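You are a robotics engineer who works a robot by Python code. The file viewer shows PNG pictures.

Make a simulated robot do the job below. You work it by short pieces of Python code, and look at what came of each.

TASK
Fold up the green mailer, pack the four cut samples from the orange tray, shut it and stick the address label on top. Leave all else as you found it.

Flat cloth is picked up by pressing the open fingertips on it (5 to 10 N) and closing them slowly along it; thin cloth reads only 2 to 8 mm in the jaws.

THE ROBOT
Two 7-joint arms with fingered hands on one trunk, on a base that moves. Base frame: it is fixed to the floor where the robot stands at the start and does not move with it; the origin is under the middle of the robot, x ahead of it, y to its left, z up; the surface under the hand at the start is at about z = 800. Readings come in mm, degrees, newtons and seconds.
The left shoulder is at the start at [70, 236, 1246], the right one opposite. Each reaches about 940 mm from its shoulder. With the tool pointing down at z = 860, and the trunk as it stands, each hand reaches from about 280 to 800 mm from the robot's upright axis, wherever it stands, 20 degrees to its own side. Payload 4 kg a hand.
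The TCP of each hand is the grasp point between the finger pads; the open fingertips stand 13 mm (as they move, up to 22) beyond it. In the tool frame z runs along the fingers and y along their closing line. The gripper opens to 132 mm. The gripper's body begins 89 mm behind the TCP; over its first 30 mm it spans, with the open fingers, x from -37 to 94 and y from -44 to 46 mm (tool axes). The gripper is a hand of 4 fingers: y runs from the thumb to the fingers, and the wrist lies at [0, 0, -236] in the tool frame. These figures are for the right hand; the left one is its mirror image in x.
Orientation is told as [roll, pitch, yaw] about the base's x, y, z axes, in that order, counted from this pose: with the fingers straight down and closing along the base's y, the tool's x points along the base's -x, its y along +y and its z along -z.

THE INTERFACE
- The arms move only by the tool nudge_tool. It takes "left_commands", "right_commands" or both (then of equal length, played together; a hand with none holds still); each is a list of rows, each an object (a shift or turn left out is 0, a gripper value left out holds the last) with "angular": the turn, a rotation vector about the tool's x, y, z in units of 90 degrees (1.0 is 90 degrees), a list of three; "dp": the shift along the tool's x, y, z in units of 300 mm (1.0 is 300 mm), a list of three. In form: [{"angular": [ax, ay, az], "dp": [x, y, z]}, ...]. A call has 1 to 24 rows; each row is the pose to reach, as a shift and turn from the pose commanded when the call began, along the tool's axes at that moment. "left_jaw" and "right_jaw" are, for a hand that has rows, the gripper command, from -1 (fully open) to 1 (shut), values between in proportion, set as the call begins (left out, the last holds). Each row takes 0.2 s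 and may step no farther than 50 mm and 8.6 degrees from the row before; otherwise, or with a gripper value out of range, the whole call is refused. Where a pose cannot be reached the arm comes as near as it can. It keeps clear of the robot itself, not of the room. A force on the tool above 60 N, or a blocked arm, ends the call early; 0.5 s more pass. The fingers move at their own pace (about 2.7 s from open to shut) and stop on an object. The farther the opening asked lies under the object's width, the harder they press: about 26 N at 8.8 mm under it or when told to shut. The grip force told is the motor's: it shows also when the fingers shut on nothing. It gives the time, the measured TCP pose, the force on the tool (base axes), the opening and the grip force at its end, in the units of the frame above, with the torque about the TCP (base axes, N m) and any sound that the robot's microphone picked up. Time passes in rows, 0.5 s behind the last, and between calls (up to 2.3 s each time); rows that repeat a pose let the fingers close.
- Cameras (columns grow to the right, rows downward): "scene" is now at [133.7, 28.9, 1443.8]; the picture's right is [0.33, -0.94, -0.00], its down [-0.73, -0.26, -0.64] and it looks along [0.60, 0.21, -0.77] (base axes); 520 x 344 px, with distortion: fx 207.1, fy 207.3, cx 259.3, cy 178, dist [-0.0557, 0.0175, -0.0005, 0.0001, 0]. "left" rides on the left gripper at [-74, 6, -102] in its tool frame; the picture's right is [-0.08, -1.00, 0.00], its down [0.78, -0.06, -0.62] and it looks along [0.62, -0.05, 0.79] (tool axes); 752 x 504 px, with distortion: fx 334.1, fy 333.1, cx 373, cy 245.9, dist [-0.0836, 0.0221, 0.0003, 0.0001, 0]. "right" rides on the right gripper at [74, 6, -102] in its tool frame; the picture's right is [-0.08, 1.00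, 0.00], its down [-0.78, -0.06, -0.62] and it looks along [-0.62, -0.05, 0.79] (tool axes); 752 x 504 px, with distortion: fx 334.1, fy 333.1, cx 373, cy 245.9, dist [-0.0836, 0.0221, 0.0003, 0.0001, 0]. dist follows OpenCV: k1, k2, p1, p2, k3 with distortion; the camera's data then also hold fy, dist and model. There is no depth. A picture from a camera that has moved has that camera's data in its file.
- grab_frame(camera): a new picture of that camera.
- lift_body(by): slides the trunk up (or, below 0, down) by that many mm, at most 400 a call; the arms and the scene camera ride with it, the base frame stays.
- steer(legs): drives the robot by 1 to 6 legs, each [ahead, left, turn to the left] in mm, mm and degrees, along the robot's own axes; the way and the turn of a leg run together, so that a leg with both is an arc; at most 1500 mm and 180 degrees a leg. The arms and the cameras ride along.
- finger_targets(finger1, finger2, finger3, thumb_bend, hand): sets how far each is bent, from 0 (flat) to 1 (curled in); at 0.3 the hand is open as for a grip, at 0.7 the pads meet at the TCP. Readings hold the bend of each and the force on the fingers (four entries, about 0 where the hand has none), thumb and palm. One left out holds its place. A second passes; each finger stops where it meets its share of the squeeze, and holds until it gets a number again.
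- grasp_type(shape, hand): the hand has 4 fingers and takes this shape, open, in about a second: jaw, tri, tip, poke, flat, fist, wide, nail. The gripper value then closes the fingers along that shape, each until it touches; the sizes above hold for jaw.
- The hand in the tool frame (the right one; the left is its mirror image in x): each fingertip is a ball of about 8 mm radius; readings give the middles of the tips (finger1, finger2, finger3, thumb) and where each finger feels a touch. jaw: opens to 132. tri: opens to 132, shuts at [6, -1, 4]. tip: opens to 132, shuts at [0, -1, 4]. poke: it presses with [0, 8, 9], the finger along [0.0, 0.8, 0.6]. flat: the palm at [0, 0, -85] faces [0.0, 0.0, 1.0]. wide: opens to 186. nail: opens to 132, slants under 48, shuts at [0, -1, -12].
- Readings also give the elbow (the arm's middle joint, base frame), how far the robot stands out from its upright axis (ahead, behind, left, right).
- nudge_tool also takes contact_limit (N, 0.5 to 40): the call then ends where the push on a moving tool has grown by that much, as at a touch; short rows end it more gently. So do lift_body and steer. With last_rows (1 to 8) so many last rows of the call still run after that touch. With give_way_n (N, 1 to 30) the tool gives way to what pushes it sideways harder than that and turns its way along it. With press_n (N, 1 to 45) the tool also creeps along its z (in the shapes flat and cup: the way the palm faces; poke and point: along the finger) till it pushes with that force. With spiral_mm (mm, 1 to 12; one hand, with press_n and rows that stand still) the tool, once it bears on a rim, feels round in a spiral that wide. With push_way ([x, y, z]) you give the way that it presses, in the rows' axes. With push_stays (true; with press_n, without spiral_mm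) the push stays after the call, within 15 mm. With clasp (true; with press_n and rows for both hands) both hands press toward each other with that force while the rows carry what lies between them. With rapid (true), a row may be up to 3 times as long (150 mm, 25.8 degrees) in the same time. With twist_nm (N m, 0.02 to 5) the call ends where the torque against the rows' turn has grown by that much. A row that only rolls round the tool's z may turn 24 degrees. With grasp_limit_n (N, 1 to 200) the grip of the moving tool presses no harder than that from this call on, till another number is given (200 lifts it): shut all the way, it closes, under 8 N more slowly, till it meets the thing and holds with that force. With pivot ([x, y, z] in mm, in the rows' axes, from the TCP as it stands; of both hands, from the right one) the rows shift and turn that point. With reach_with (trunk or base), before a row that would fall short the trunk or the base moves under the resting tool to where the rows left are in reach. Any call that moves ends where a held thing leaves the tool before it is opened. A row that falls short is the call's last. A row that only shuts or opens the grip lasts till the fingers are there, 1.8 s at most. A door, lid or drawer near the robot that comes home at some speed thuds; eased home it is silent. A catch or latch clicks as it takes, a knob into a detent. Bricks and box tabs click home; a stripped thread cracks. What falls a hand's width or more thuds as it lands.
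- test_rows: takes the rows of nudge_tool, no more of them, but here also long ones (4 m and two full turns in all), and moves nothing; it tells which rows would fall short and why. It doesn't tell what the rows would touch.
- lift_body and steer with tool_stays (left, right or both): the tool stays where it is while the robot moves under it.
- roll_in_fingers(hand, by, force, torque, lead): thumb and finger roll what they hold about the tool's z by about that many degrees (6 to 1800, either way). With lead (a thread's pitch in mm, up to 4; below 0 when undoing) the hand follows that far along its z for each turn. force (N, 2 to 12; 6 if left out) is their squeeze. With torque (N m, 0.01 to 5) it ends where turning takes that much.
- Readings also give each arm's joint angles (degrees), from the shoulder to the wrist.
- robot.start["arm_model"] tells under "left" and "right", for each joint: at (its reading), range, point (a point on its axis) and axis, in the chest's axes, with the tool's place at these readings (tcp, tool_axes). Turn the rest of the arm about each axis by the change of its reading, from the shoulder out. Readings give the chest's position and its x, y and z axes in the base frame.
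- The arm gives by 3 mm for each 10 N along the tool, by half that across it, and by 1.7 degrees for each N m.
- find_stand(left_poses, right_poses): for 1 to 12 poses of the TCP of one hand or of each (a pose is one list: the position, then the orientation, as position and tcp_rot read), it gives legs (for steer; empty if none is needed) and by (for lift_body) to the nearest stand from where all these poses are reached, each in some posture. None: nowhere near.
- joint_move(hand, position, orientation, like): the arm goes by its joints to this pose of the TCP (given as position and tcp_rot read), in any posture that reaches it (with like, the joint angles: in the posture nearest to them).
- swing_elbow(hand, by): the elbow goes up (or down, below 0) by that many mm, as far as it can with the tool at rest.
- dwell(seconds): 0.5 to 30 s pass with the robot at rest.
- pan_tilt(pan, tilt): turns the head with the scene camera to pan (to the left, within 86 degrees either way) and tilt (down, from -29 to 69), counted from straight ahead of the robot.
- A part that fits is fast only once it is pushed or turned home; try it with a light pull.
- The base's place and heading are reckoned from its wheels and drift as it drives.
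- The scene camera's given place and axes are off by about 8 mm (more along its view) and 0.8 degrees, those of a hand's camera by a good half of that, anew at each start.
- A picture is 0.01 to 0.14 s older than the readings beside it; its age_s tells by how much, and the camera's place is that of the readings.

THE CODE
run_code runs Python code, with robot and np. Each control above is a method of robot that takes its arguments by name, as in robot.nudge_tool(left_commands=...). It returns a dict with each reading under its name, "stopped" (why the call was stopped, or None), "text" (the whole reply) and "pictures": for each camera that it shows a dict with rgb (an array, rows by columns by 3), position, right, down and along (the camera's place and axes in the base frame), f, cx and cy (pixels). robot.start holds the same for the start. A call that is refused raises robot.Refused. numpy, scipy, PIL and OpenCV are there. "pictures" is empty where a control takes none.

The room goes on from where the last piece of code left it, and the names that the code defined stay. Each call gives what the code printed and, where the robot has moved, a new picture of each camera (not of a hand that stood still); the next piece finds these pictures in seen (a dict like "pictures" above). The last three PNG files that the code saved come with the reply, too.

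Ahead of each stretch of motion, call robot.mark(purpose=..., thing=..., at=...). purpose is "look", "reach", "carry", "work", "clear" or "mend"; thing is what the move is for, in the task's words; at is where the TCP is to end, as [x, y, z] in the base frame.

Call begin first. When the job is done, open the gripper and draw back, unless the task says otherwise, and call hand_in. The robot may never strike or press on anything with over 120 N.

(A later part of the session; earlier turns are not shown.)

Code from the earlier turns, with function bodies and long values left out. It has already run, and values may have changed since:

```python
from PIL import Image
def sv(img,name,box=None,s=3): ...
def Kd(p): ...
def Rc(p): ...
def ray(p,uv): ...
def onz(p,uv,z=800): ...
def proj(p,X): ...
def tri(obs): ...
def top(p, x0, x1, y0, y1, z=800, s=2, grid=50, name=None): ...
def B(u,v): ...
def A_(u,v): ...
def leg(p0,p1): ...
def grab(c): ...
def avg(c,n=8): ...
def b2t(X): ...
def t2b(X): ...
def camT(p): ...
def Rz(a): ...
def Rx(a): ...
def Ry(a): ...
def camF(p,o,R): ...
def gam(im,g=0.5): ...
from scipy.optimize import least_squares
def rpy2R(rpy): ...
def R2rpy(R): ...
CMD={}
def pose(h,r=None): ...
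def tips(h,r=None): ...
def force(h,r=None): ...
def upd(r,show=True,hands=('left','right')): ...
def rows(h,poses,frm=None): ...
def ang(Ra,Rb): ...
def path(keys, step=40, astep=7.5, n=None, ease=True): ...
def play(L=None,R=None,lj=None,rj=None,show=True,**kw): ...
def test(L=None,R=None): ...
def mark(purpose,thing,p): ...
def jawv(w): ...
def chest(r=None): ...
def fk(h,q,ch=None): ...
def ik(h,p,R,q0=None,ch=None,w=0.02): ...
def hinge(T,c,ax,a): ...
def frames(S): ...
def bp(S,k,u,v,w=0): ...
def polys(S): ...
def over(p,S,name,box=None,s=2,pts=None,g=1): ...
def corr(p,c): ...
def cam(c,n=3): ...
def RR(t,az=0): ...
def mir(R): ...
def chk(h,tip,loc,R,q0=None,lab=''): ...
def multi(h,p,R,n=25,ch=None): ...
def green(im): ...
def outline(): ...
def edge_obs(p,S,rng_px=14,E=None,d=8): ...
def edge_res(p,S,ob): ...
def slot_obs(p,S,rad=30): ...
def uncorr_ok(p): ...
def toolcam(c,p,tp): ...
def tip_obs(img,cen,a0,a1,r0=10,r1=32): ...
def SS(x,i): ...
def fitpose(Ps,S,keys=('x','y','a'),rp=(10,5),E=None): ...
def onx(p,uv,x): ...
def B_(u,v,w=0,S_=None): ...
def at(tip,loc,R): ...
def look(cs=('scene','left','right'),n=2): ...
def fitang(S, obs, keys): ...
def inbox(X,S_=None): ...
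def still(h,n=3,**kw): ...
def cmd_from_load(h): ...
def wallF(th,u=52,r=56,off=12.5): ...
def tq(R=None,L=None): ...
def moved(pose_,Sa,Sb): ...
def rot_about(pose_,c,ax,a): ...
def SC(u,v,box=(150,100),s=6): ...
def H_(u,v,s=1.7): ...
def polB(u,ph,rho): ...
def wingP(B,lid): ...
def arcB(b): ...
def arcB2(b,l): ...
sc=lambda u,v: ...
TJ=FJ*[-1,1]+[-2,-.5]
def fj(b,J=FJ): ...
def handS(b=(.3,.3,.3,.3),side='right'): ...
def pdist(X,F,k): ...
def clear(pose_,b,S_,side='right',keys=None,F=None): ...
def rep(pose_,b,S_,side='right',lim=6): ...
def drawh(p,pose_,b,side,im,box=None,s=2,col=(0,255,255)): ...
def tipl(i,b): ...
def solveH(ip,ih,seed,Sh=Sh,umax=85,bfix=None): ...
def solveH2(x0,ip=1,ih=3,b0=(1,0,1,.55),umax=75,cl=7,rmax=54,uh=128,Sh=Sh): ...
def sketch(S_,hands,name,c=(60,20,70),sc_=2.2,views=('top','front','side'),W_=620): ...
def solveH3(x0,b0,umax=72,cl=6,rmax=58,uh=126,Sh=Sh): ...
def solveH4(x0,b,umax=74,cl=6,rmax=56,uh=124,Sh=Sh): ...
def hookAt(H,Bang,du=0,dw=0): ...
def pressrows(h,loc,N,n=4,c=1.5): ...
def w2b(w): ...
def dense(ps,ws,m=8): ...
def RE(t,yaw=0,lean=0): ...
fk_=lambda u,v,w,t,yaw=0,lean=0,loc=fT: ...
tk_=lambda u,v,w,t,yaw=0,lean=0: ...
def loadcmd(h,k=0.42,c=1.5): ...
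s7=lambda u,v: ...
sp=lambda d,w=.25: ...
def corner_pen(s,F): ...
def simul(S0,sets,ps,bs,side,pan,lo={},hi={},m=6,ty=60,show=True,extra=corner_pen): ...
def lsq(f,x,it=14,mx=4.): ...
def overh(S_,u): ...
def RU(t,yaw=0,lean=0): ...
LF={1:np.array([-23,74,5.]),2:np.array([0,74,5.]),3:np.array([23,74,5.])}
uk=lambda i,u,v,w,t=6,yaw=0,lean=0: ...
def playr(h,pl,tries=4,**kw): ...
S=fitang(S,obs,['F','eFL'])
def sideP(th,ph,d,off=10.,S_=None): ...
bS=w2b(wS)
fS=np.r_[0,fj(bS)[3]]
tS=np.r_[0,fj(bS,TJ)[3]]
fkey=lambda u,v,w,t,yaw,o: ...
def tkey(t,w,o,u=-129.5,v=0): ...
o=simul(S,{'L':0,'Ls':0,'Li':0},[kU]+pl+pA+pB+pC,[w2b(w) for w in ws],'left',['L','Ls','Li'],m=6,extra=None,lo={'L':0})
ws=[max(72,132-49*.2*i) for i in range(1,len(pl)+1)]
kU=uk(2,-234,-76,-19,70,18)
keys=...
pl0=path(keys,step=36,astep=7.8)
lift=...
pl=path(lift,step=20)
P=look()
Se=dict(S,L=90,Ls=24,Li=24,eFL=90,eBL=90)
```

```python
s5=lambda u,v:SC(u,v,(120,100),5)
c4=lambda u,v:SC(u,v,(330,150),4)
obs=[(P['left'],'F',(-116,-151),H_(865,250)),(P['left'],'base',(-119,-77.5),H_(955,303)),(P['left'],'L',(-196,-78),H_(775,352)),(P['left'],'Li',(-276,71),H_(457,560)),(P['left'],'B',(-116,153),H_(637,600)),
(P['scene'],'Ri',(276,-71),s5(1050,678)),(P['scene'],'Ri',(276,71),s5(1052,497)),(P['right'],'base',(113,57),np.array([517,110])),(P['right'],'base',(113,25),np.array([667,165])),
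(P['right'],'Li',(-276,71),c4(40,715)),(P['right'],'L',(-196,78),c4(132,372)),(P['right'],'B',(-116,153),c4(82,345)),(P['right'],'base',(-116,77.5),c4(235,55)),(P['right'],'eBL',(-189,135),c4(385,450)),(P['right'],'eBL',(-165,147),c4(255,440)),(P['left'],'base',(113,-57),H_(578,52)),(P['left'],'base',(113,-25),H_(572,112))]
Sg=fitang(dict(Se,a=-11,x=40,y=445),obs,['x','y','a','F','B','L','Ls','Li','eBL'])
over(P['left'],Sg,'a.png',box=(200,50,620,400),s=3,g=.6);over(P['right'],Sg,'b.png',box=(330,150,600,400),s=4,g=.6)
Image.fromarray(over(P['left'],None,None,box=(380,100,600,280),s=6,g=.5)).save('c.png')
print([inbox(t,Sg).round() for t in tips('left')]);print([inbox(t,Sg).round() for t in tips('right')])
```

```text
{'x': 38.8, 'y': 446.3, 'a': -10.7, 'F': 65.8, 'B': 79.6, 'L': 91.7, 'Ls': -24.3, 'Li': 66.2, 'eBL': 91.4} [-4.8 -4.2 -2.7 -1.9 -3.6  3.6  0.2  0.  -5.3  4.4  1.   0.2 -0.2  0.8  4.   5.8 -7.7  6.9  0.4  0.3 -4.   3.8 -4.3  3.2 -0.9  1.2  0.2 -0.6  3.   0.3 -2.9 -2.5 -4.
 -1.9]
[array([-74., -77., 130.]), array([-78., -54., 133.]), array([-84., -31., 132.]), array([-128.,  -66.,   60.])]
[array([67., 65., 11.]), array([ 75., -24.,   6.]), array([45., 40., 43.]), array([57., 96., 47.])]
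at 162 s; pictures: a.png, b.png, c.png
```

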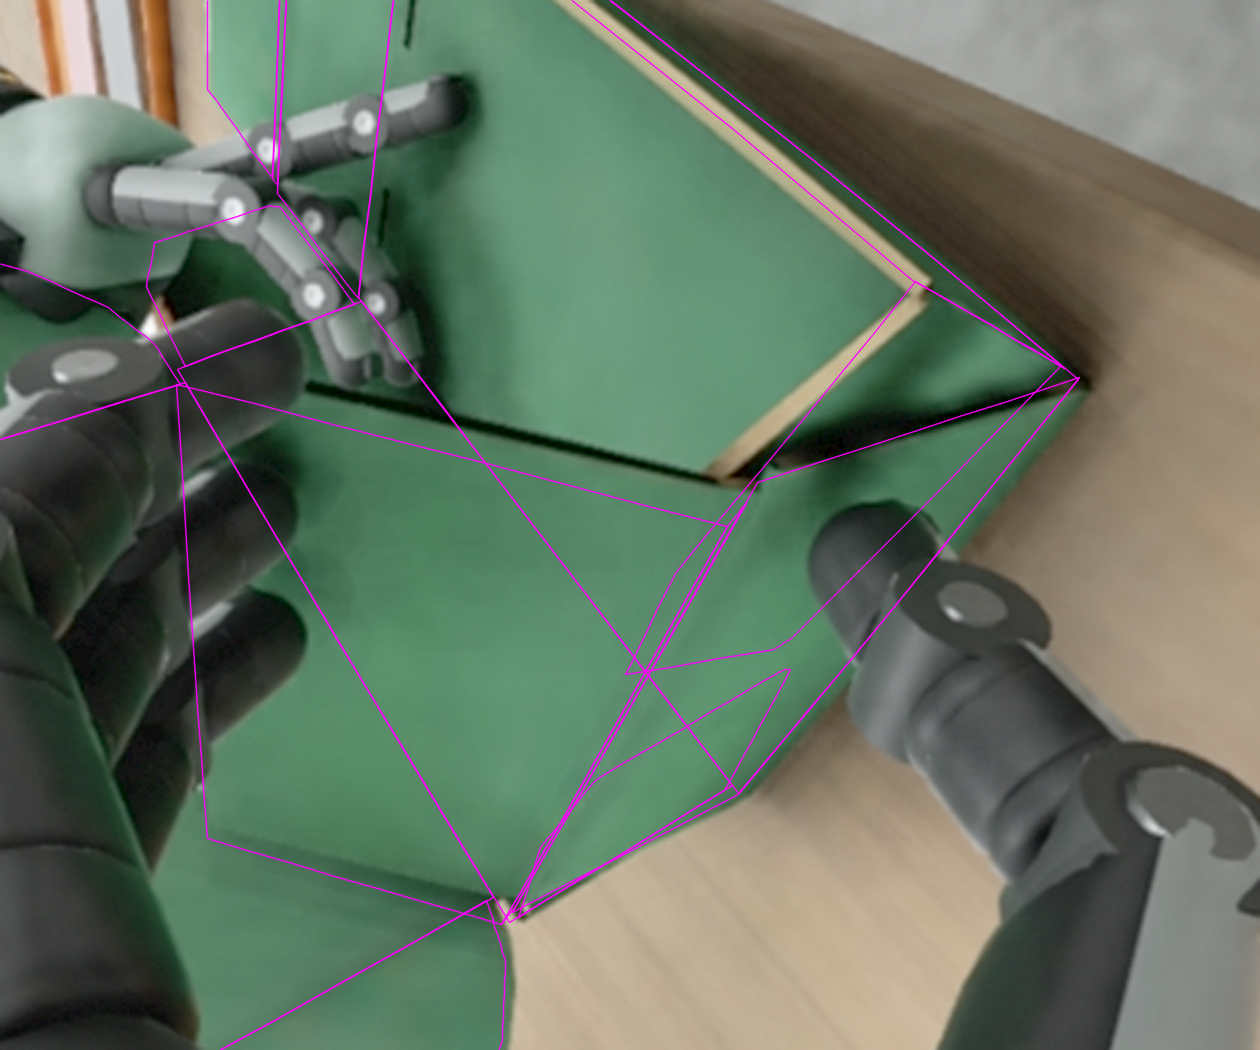

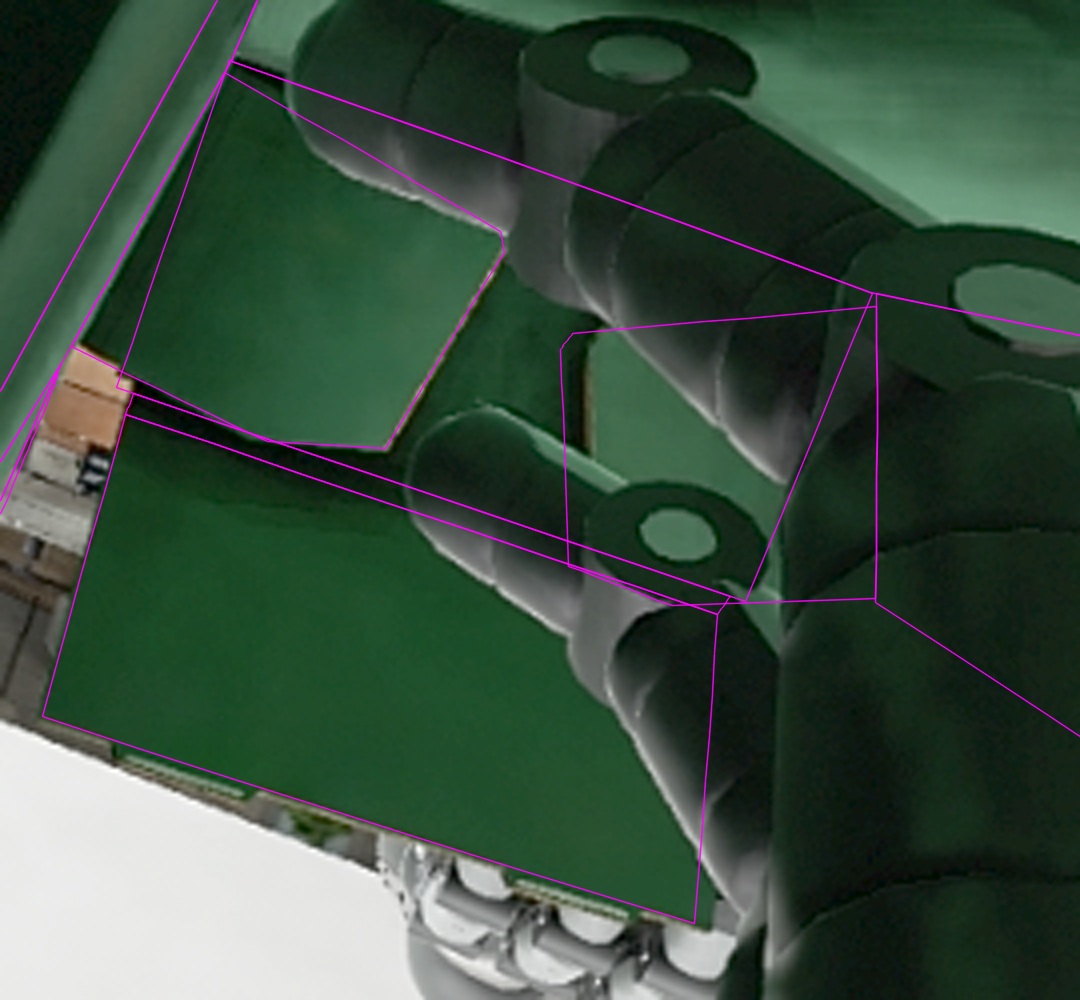

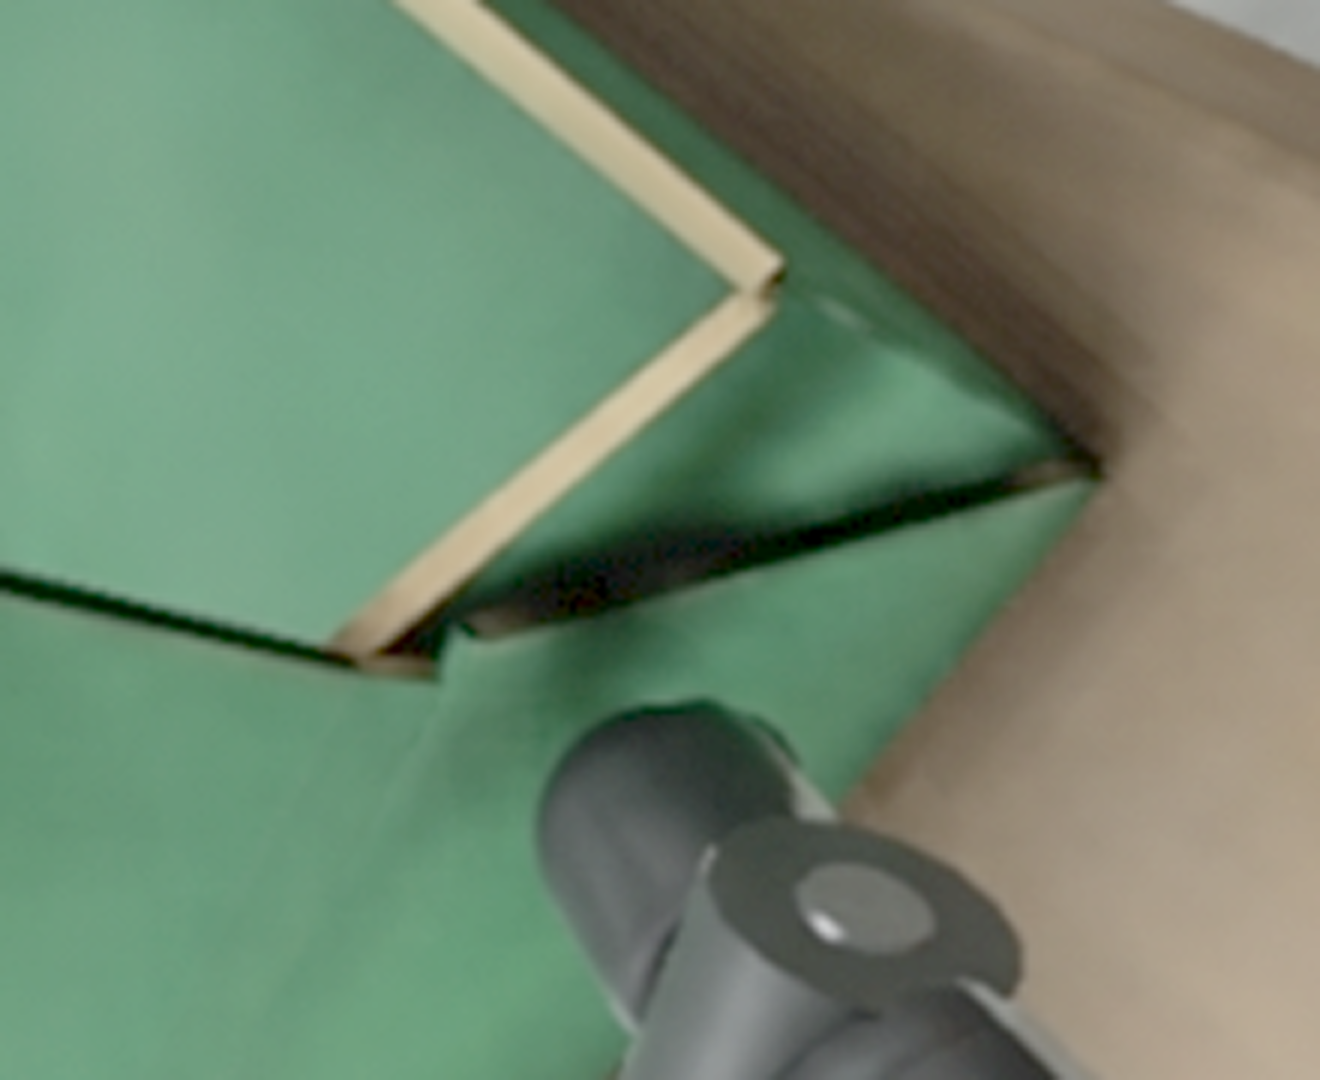

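```python
S=dict(Sg,Ls=21,Li=21,eFL=95);Bm=frames(S)['base']
CMD['left']=loadcmd('left')
fk2=lambda u,v,w,t,yaw: at(B_(u,v,w),fS,RU(t,yaw))
keys=[CMD['left'],fk2(-80,-58,134,55,6),fk2(-81,-55,134,55,-5),fk2(-80,-30,134,55,-5),fk2(-77,-6,134,55,0)]
pl=path(keys,step=16,astep=6);print(len(pl))
for ps in pl: print(inbox(ps[0]+ps[1]@tS).round(),rep(ps,[bS]*4,S,'left',3))
mark('mend','left side wall of the green mailer',pl[-1][0])
r=playr('left',pl);P=look();print([inbox(t).round() for t in tips('left')])
over(P['left'],S,'a.png',s=1.7,g=.7);over(P['scene'],S,'b.png',box=(120,100,350,280),s=5);over(P['right'],S,'c.png',box=(330,150,600,400),s=4,g=.7)
```

```text
7
[-131.  -65.   60.] L/thT 3, Li/f1T -1, Li/f2T -1, Li/f3T 2
[-132.  -63.   60.] Li/f2T 0, Li/f3T 2
[-133.  -57.   60.] Li/f2T 0, Li/f3T 0
[-133.  -48.   60.] Li/f1T 3, Li/f2T 1, Li/f3T -0
[-133.  -30.   60.] Li/f1T 2, Li/f2T 0, Li/f3T -1
[-131.  -17.   60.] Li/f1T 0, Li/f2T -1, Li/f3T -1
[-129.   -6.   60.] L/thT 2, Li/f1T -2, Li/f2T -2, Li/f3T -2
t 164.1 stopped: None
   left_touch [[-21.3, 46.2, 15.3], None, None, None]
   right_still pressing with 26
   right_touch [None, [3.8, 115.1, -15.0], None, [-3.8, -14.1, 0.3]]
   left joints allow a turn about the tool's z of [230.0, -150.0]
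  left [-68.5 461.8 905.8] z [ 81. -15. -57.] y [ 56. -11.  82.] F [-1.9 -0.6  1.8] M [-2. -9. -8.] w 72.2 g 0.1 ff [2.0, 0.1, 0.0, 0.0, 0.0, 0.0] q [  87.   47. -113.   85.  -31.   46.   42.]
  right [111.4 509.6 843.4] z [-83.  33. -45.] y [-15. -91. -39.] F [ 2.6  6.7 26.5] M [-279.    8.    5.] w 33.4 g 15.7 ff [0.1, 27.8, 0.1, 0.0, 2.5, 0.5] q [  71.   47. -112.   92.    2.   16.  -50.]
[array([-78., -28., 136.]), array([-79.,  -5., 135.]), array([-79.,  19., 135.]), array([-130.,   -4.,   63.])]
at 164 s; pictures: scene, left, a.png, b.png, c.png
```

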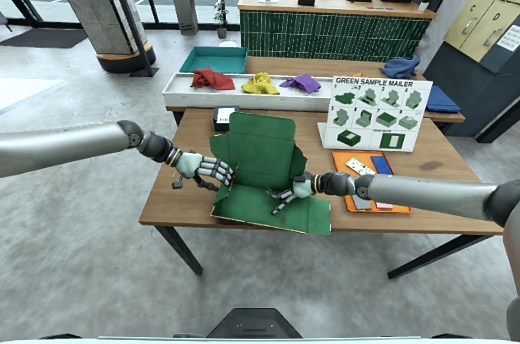

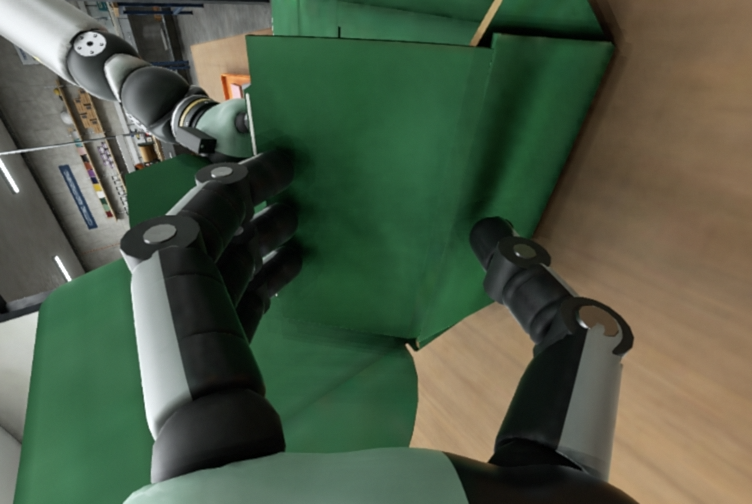

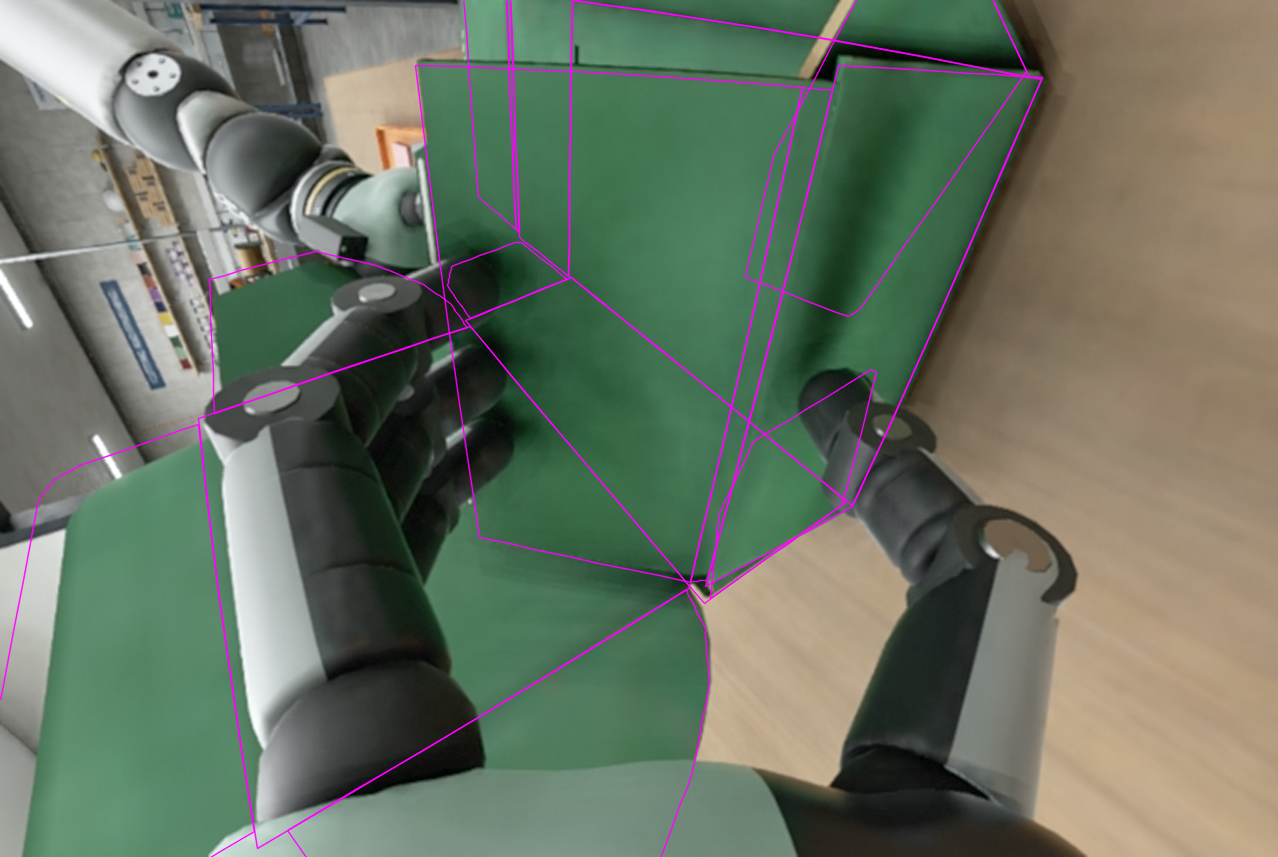

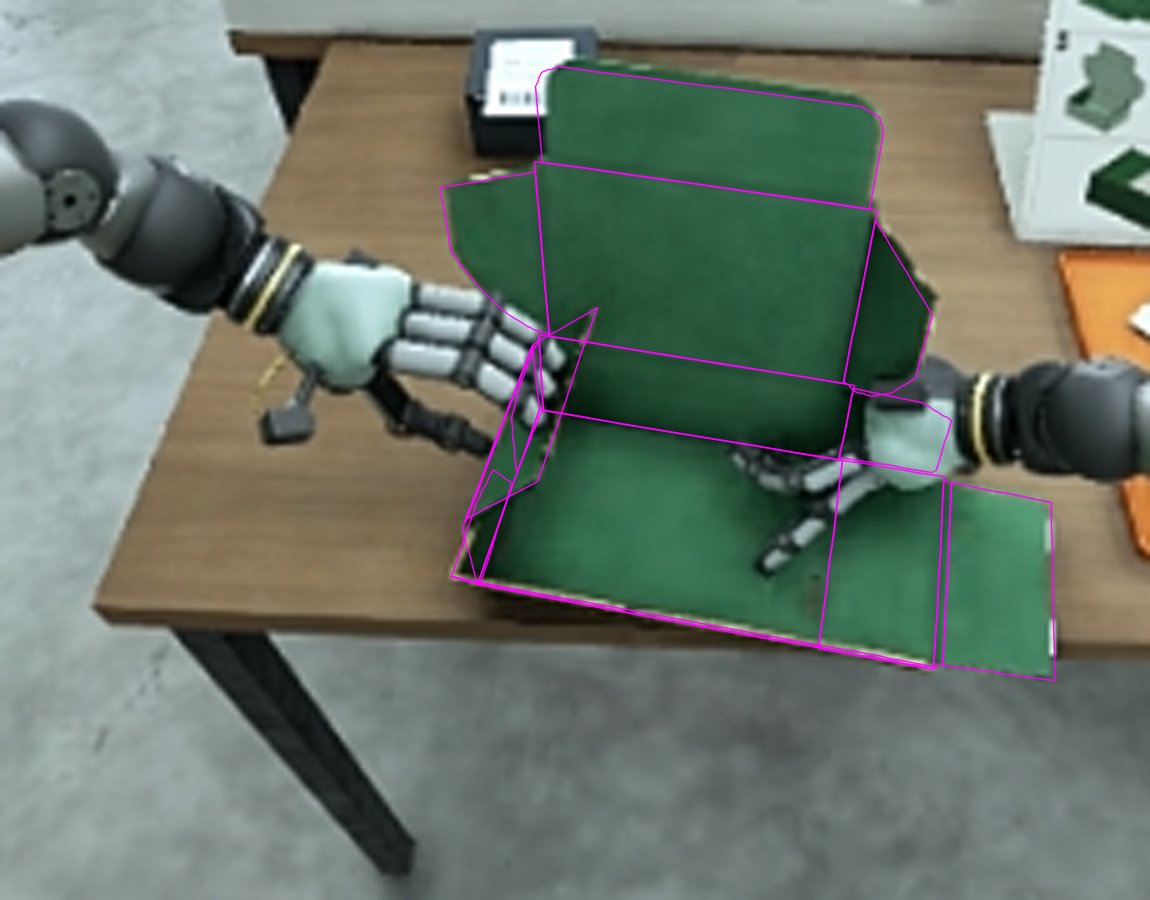

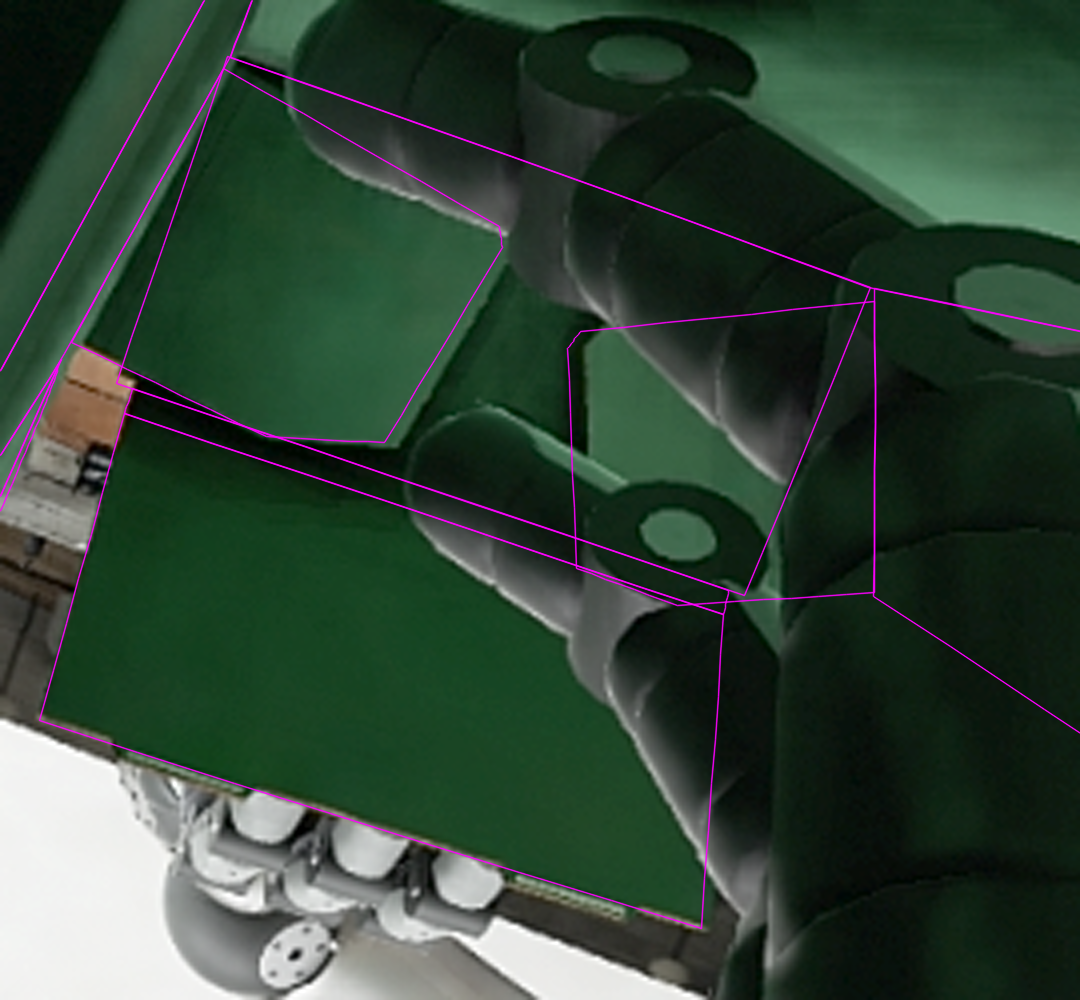

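```python
CMD['left']=loadcmd('left')
pA=path([CMD['left'],tkey(45,50,72),tkey(42,33,72)],step=9,astep=4,ease=False);print(len(pA))
mark('work','left inner wall of the green mailer',pA[-1][0])
r=playr('left',pA,contact_limit=7);P=look();print([inbox(t).round() for t in tips('left')])
Se=dict(S,L=90,Ls=45,Li=45)
over(P['left'],Se,'a.png',s=1.7,g=.7);over(P['scene'],Se,'b.png',box=(120,100,350,280),s=5);over(P['right'],Se,'c.png',box=(330,150,600,400),s=4,g=.5)
```

```text
5
t 166.2 stopped: None
   left_touch [[-23.0, 46.6, 14.1], [0.0, 45.8, 13.1], [23.2, 45.6, 13.4], [-0.7, -38.6, 9.7]]
   right_still pressing with 26
   right_touch [None, [3.9, 115.1, -14.7], None, [-4.2, -13.9, 0.0]]
   left joints allow a turn about the tool's z of [230.0, -150.0]
  left [-55.3 466.8 873.8] z [ 66. -13. -74.] y [ 72. -14.  68.] F [-1.5 -0.9  7.5] M [ -7. -29.  -4.] w 73.4 g 0.1 ff [3.2, 1.6, 1.8, 0.0, 0.4, 0.0] q [  90.   41. -115.   86.  -37.   35.   44.]
  right [112.  509.4 844.6] z [-83.  33. -44.] y [-15. -91. -39.] F [ 2.8  6.8 27.7] M [-280.    6.    8.] w 33.4 g 15.7 ff [0.0, 28.1, 0.1, 0.0, 2.7, 0.6] q [  71.   47. -112.   92.    3.   16.  -50.]
[array([-60., -21.,  98.]), array([-59.,   2.,  98.]), array([-58.,  26.,  99.]), array([-126.,    3.,   36.])]
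at 166 s; pictures: scene, left, a.png, b.png, c.png
```

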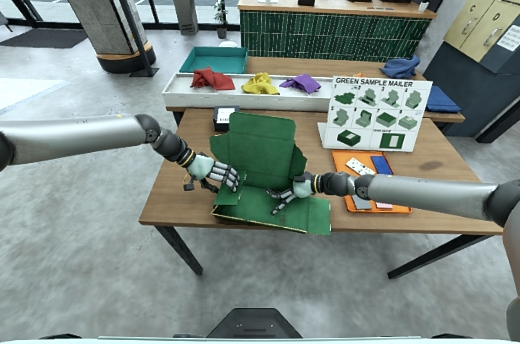

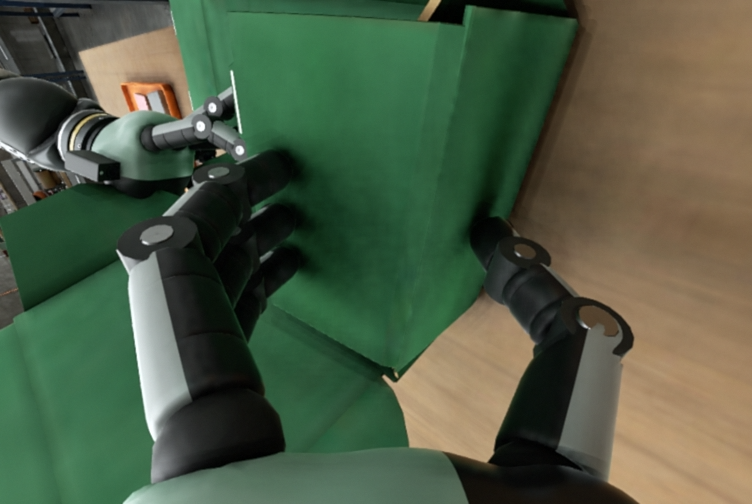

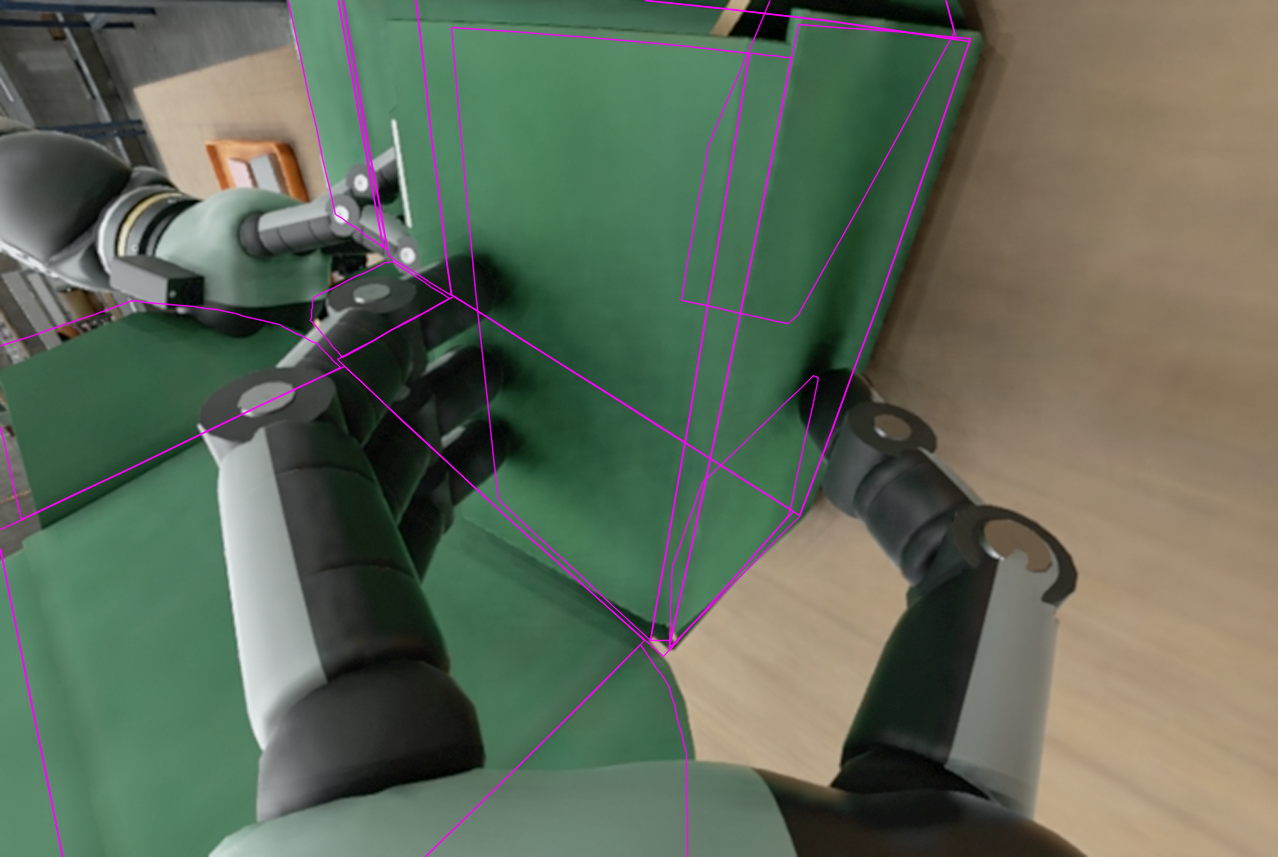

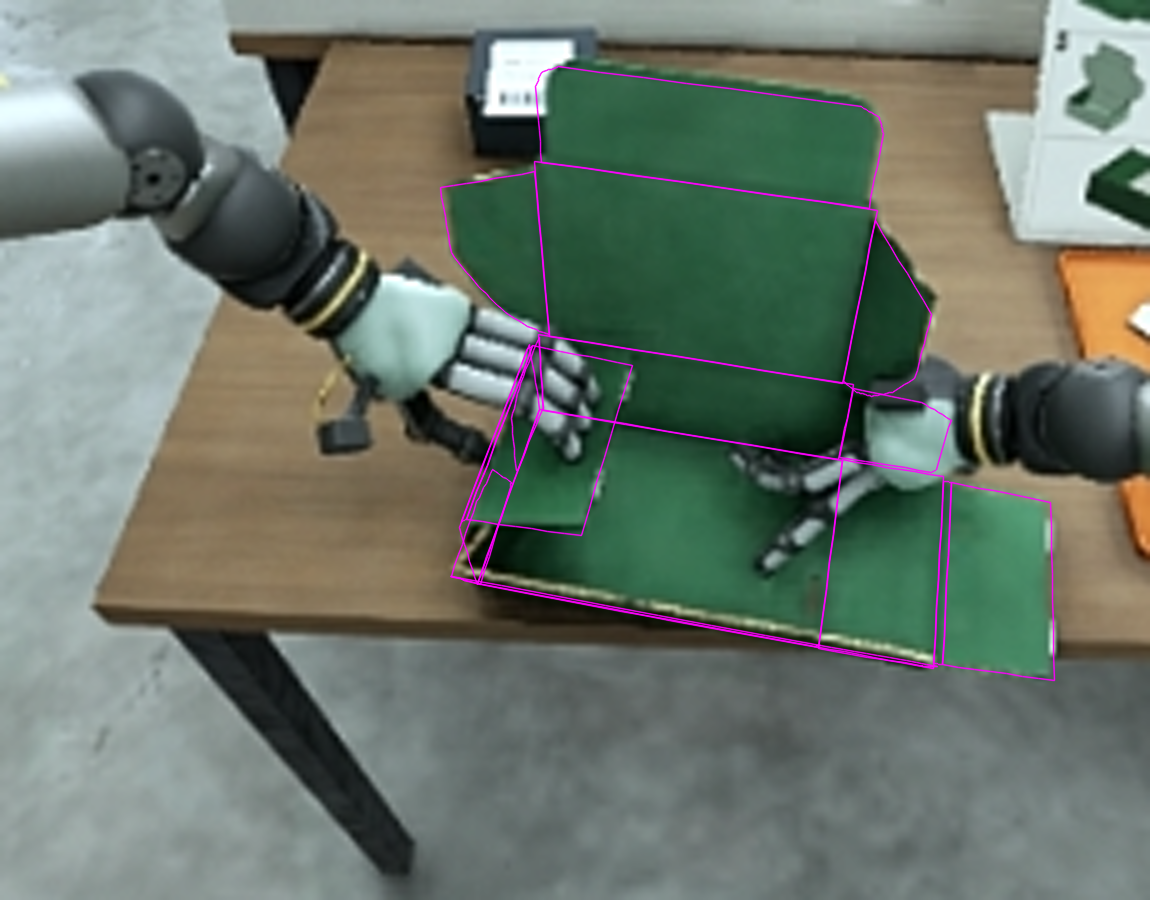

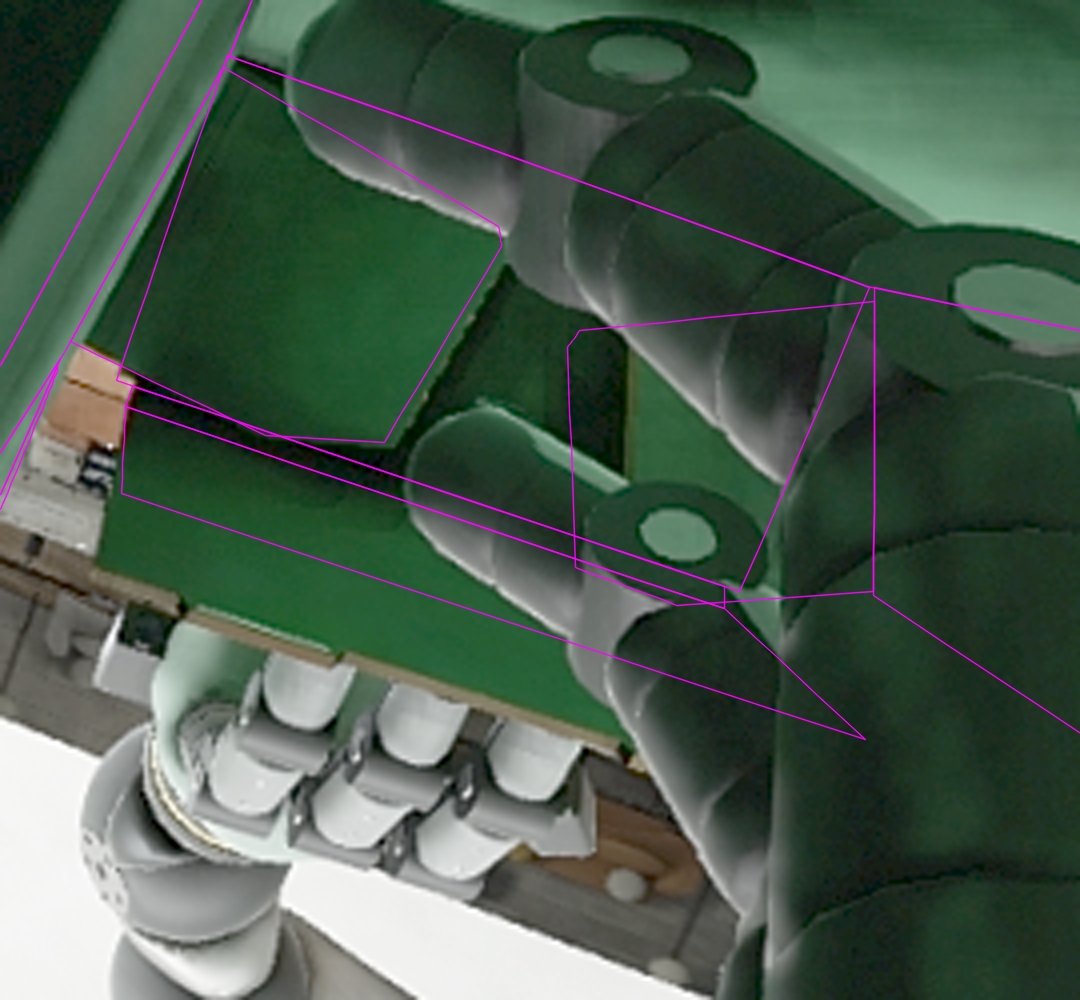

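```python
def fitline(S,obs,lines,keys):
    # lines: (picture,panel,a,b,pixel): pixel lies on the edge a-b
    def f(x):
        s=dict(S);s.update(zip(keys,x));r=[proj(p,[bp(s,k,*m)])[0]-uv for p,k,m,uv in obs]
        for p,k,a,b,uv in lines:
            U=proj(p,np.linspace(bp(s,k,*a),bp(s,k,*b),12));i=min(10,int(np.argmin(np.linalg.norm(U-uv,axis=1))));t=U[i+1]-U[i];t/=np.linalg.norm(t)
            r.append([t[0]*(uv-U[i])[1]-t[1]*(uv-U[i])[0]])
        return np.concatenate(r)
    z=least_squares(f,[S.get(k,0.) for k in keys]);s=dict(S);s.update(zip(keys,[round(float(v),1) for v in z.x]));print({k:s[k] for k in keys},z.fun.round(1));return s
obs=[(P['left'],'base',(-119,-77.5),H_(978,35)),(P['left'],'L',(-196,-78),H_(795,12)),(P['left'],'Li',(-276,-71),H_(390,20)),(P['left'],'Li',(-276,71),H_(465,520)),(P['right'],'Li',(-276,71),c4(97,568)),(P['right'],'base',(-116,77.5),c4(235,55)),(P['scene'],'Ri',(276,-71),s5(1052,678)),(P['scene'],'Ri',(276,71),s5(1052,499))]
lines=[(P['right'],'eFL',(-189,-84),(-189,-135),c4(632,360)),(P['right'],'eFL',(-189,-84),(-189,-135),c4(632,470)),(P['left'],'eFL',(-116,-150),(-165,-147),H_(718,35)),(P['scene'],'F',(-116,-151),(116,-151),s5(550,587)),(P['scene'],'F',(-116,-151),(116,-151),s5(800,633))]
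Sg=fitline(dict(Se,Ls=40,Li=40),obs,lines,['x','y','a','L','Li','F','eFL'])
for k,m in (('eFL',(-165,-147)),('eFL',(-189,-135)),('Ls',(-202,0)),('L',(-196,0))): print(k,inbox(bp(Sg,k,*m),Sg).round(1))
Image.fromarray(over(P['left'],None,None,box=(340,0,600,120),s=5,g=.6)).save('a.png')
Image.fromarray(over(P['scene'],None,None,box=(200,160,280,240),s=12,g=.7)).save('b.png')
```

```text
{'x': 36.9, 'y': 445.6, 'a': -10.6, 'L': 91.7, 'Li': 37.5, 'F': 72.5, 'eFL': 116.3} [ 0.5  0.1  0.3  0.1 -0.8  0.8  0.3 -0.9  1.2 -0.2 -0.1  0.6 -0.1  0.5 -0.8  0.6  0.7 -1.7 -0.7  1.   1. ]
eFL [-94.3 -56.5  79.5]
eFL [-83.7 -32.4  74.5]
Ls [-112.7   -0.    81.4]
L [-116.7   -0.    77. ]
at 166 s; pictures: a.png, b.png
```

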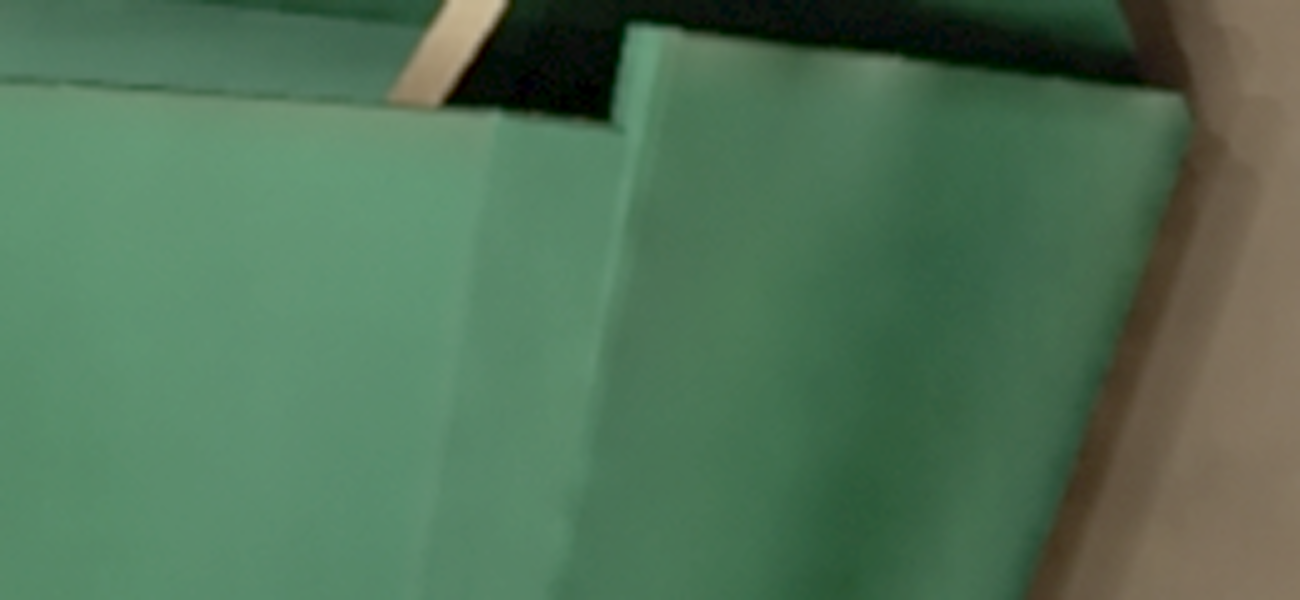

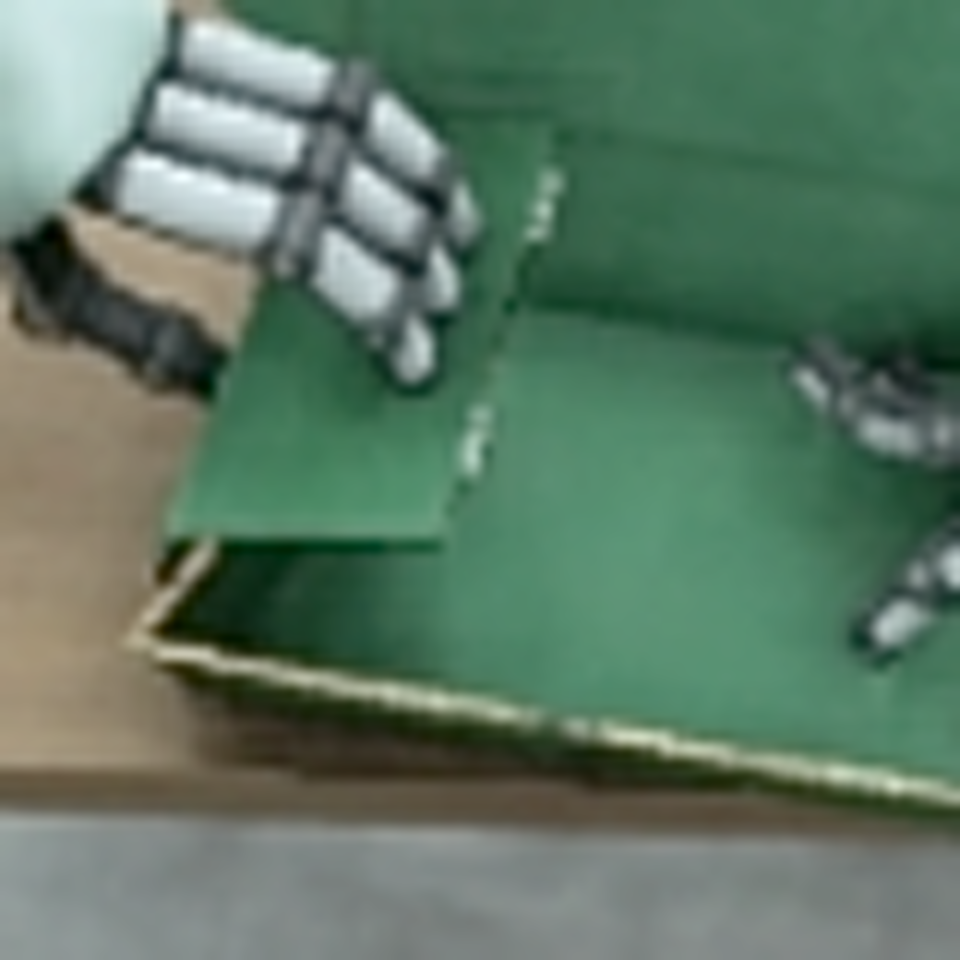

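```python
S=dict(Sg);Bm=frames(S)['base']
def tkey(t,w,o,u=-128.5,v=0): return at(B_(u,v,w),np.r_[0,fj(w2b(o),TJ)[3]],RU(t))
print([inbox(t).round() for t in tips('left')])
CMD['left']=loadcmd('left',k=.3)
k=tkey(24,48,56);print(inbox(k[0]+k[1]@np.r_[0,fj(w2b(56))[3]]).round(),inbox(CMD['left'][0]),inbox(k[0]))
pB=path([CMD['left'],k],n=5,ease=False)
r=playr('left',pB,lj=jawv(56),contact_limit=8);P=look();print([inbox(t).round() for t in tips('left')])
Se=dict(S,Ls=50,Li=50)
over(P['left'],Se,'a.png',s=1.7,g=.7);Image.fromarray(over(P['scene'],None,None,box=(200,160,280,240),s=12,g=.7)).save('b.png');over(P['right'],Se,'c.png',box=(330,150,600,400),s=4,g=.5)
```

```text
[array([-58., -20.,  98.]), array([-58.,   3.,  98.]), array([-56.,  27.,  99.]), array([-124.,    4.,   36.])]
[-59.   0.  78.] [-93.7   4.1  68.5] [-94.9  -0.   67.9]
t 168.0 stopped: stopped in row 5 (left hand): the force on the tool changed by as much as was asked; the commanded pose now lies on the row's line, as far along as the tool got
   left_touch [[-25.0, 38.1, 14.1], [-2.0, 37.1, 13.7], [21.3, 36.9, 13.5], [0.0, -22.1, 6.2]]
   right_still pressing with 26
   right_touch [None, [3.8, 114.6, -14.7], None, [-4.5, -14.9, 0.0]]
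   left joints allow a turn about the tool's z of [230.0, -130.0]
   stopped in row 5 (left hand) the force on the tool changed by as much as was asked; the commanded pose now lies on the row's line, as far along as the tool got
  left [-54.4 465.6 880.5] z [ 46.  -7. -89.] y [ 87. -16.  46.] F [-1.1 -0.1  8.3] M [-14. -36.  -1.] w 51.3 g 9.4 ff [3.9, 3.2, 3.3, 0.1, 4.4, 0.2] q [  96.   37. -116.   92.  -46.   23.   50.]
  right [112.  509.6 844.4] z [-83.  33. -44.] y [-16. -91. -39.] F [ 1.7  7.7 26.9] M [-284.   12.   -2.] w 34.0 g 14.9 ff [0.0, 27.2, 0.1, 0.0, 3.7, 0.3] q [  71.   47. -112.   92.    3.   16.  -50.]
[array([-58., -20.,  90.]), array([-58.,   3.,  90.]), array([-60.,  25.,  89.]), array([-118.,    3.,   62.])]
at 168 s; pictures: scene, left, a.png, b.png, c.png
```

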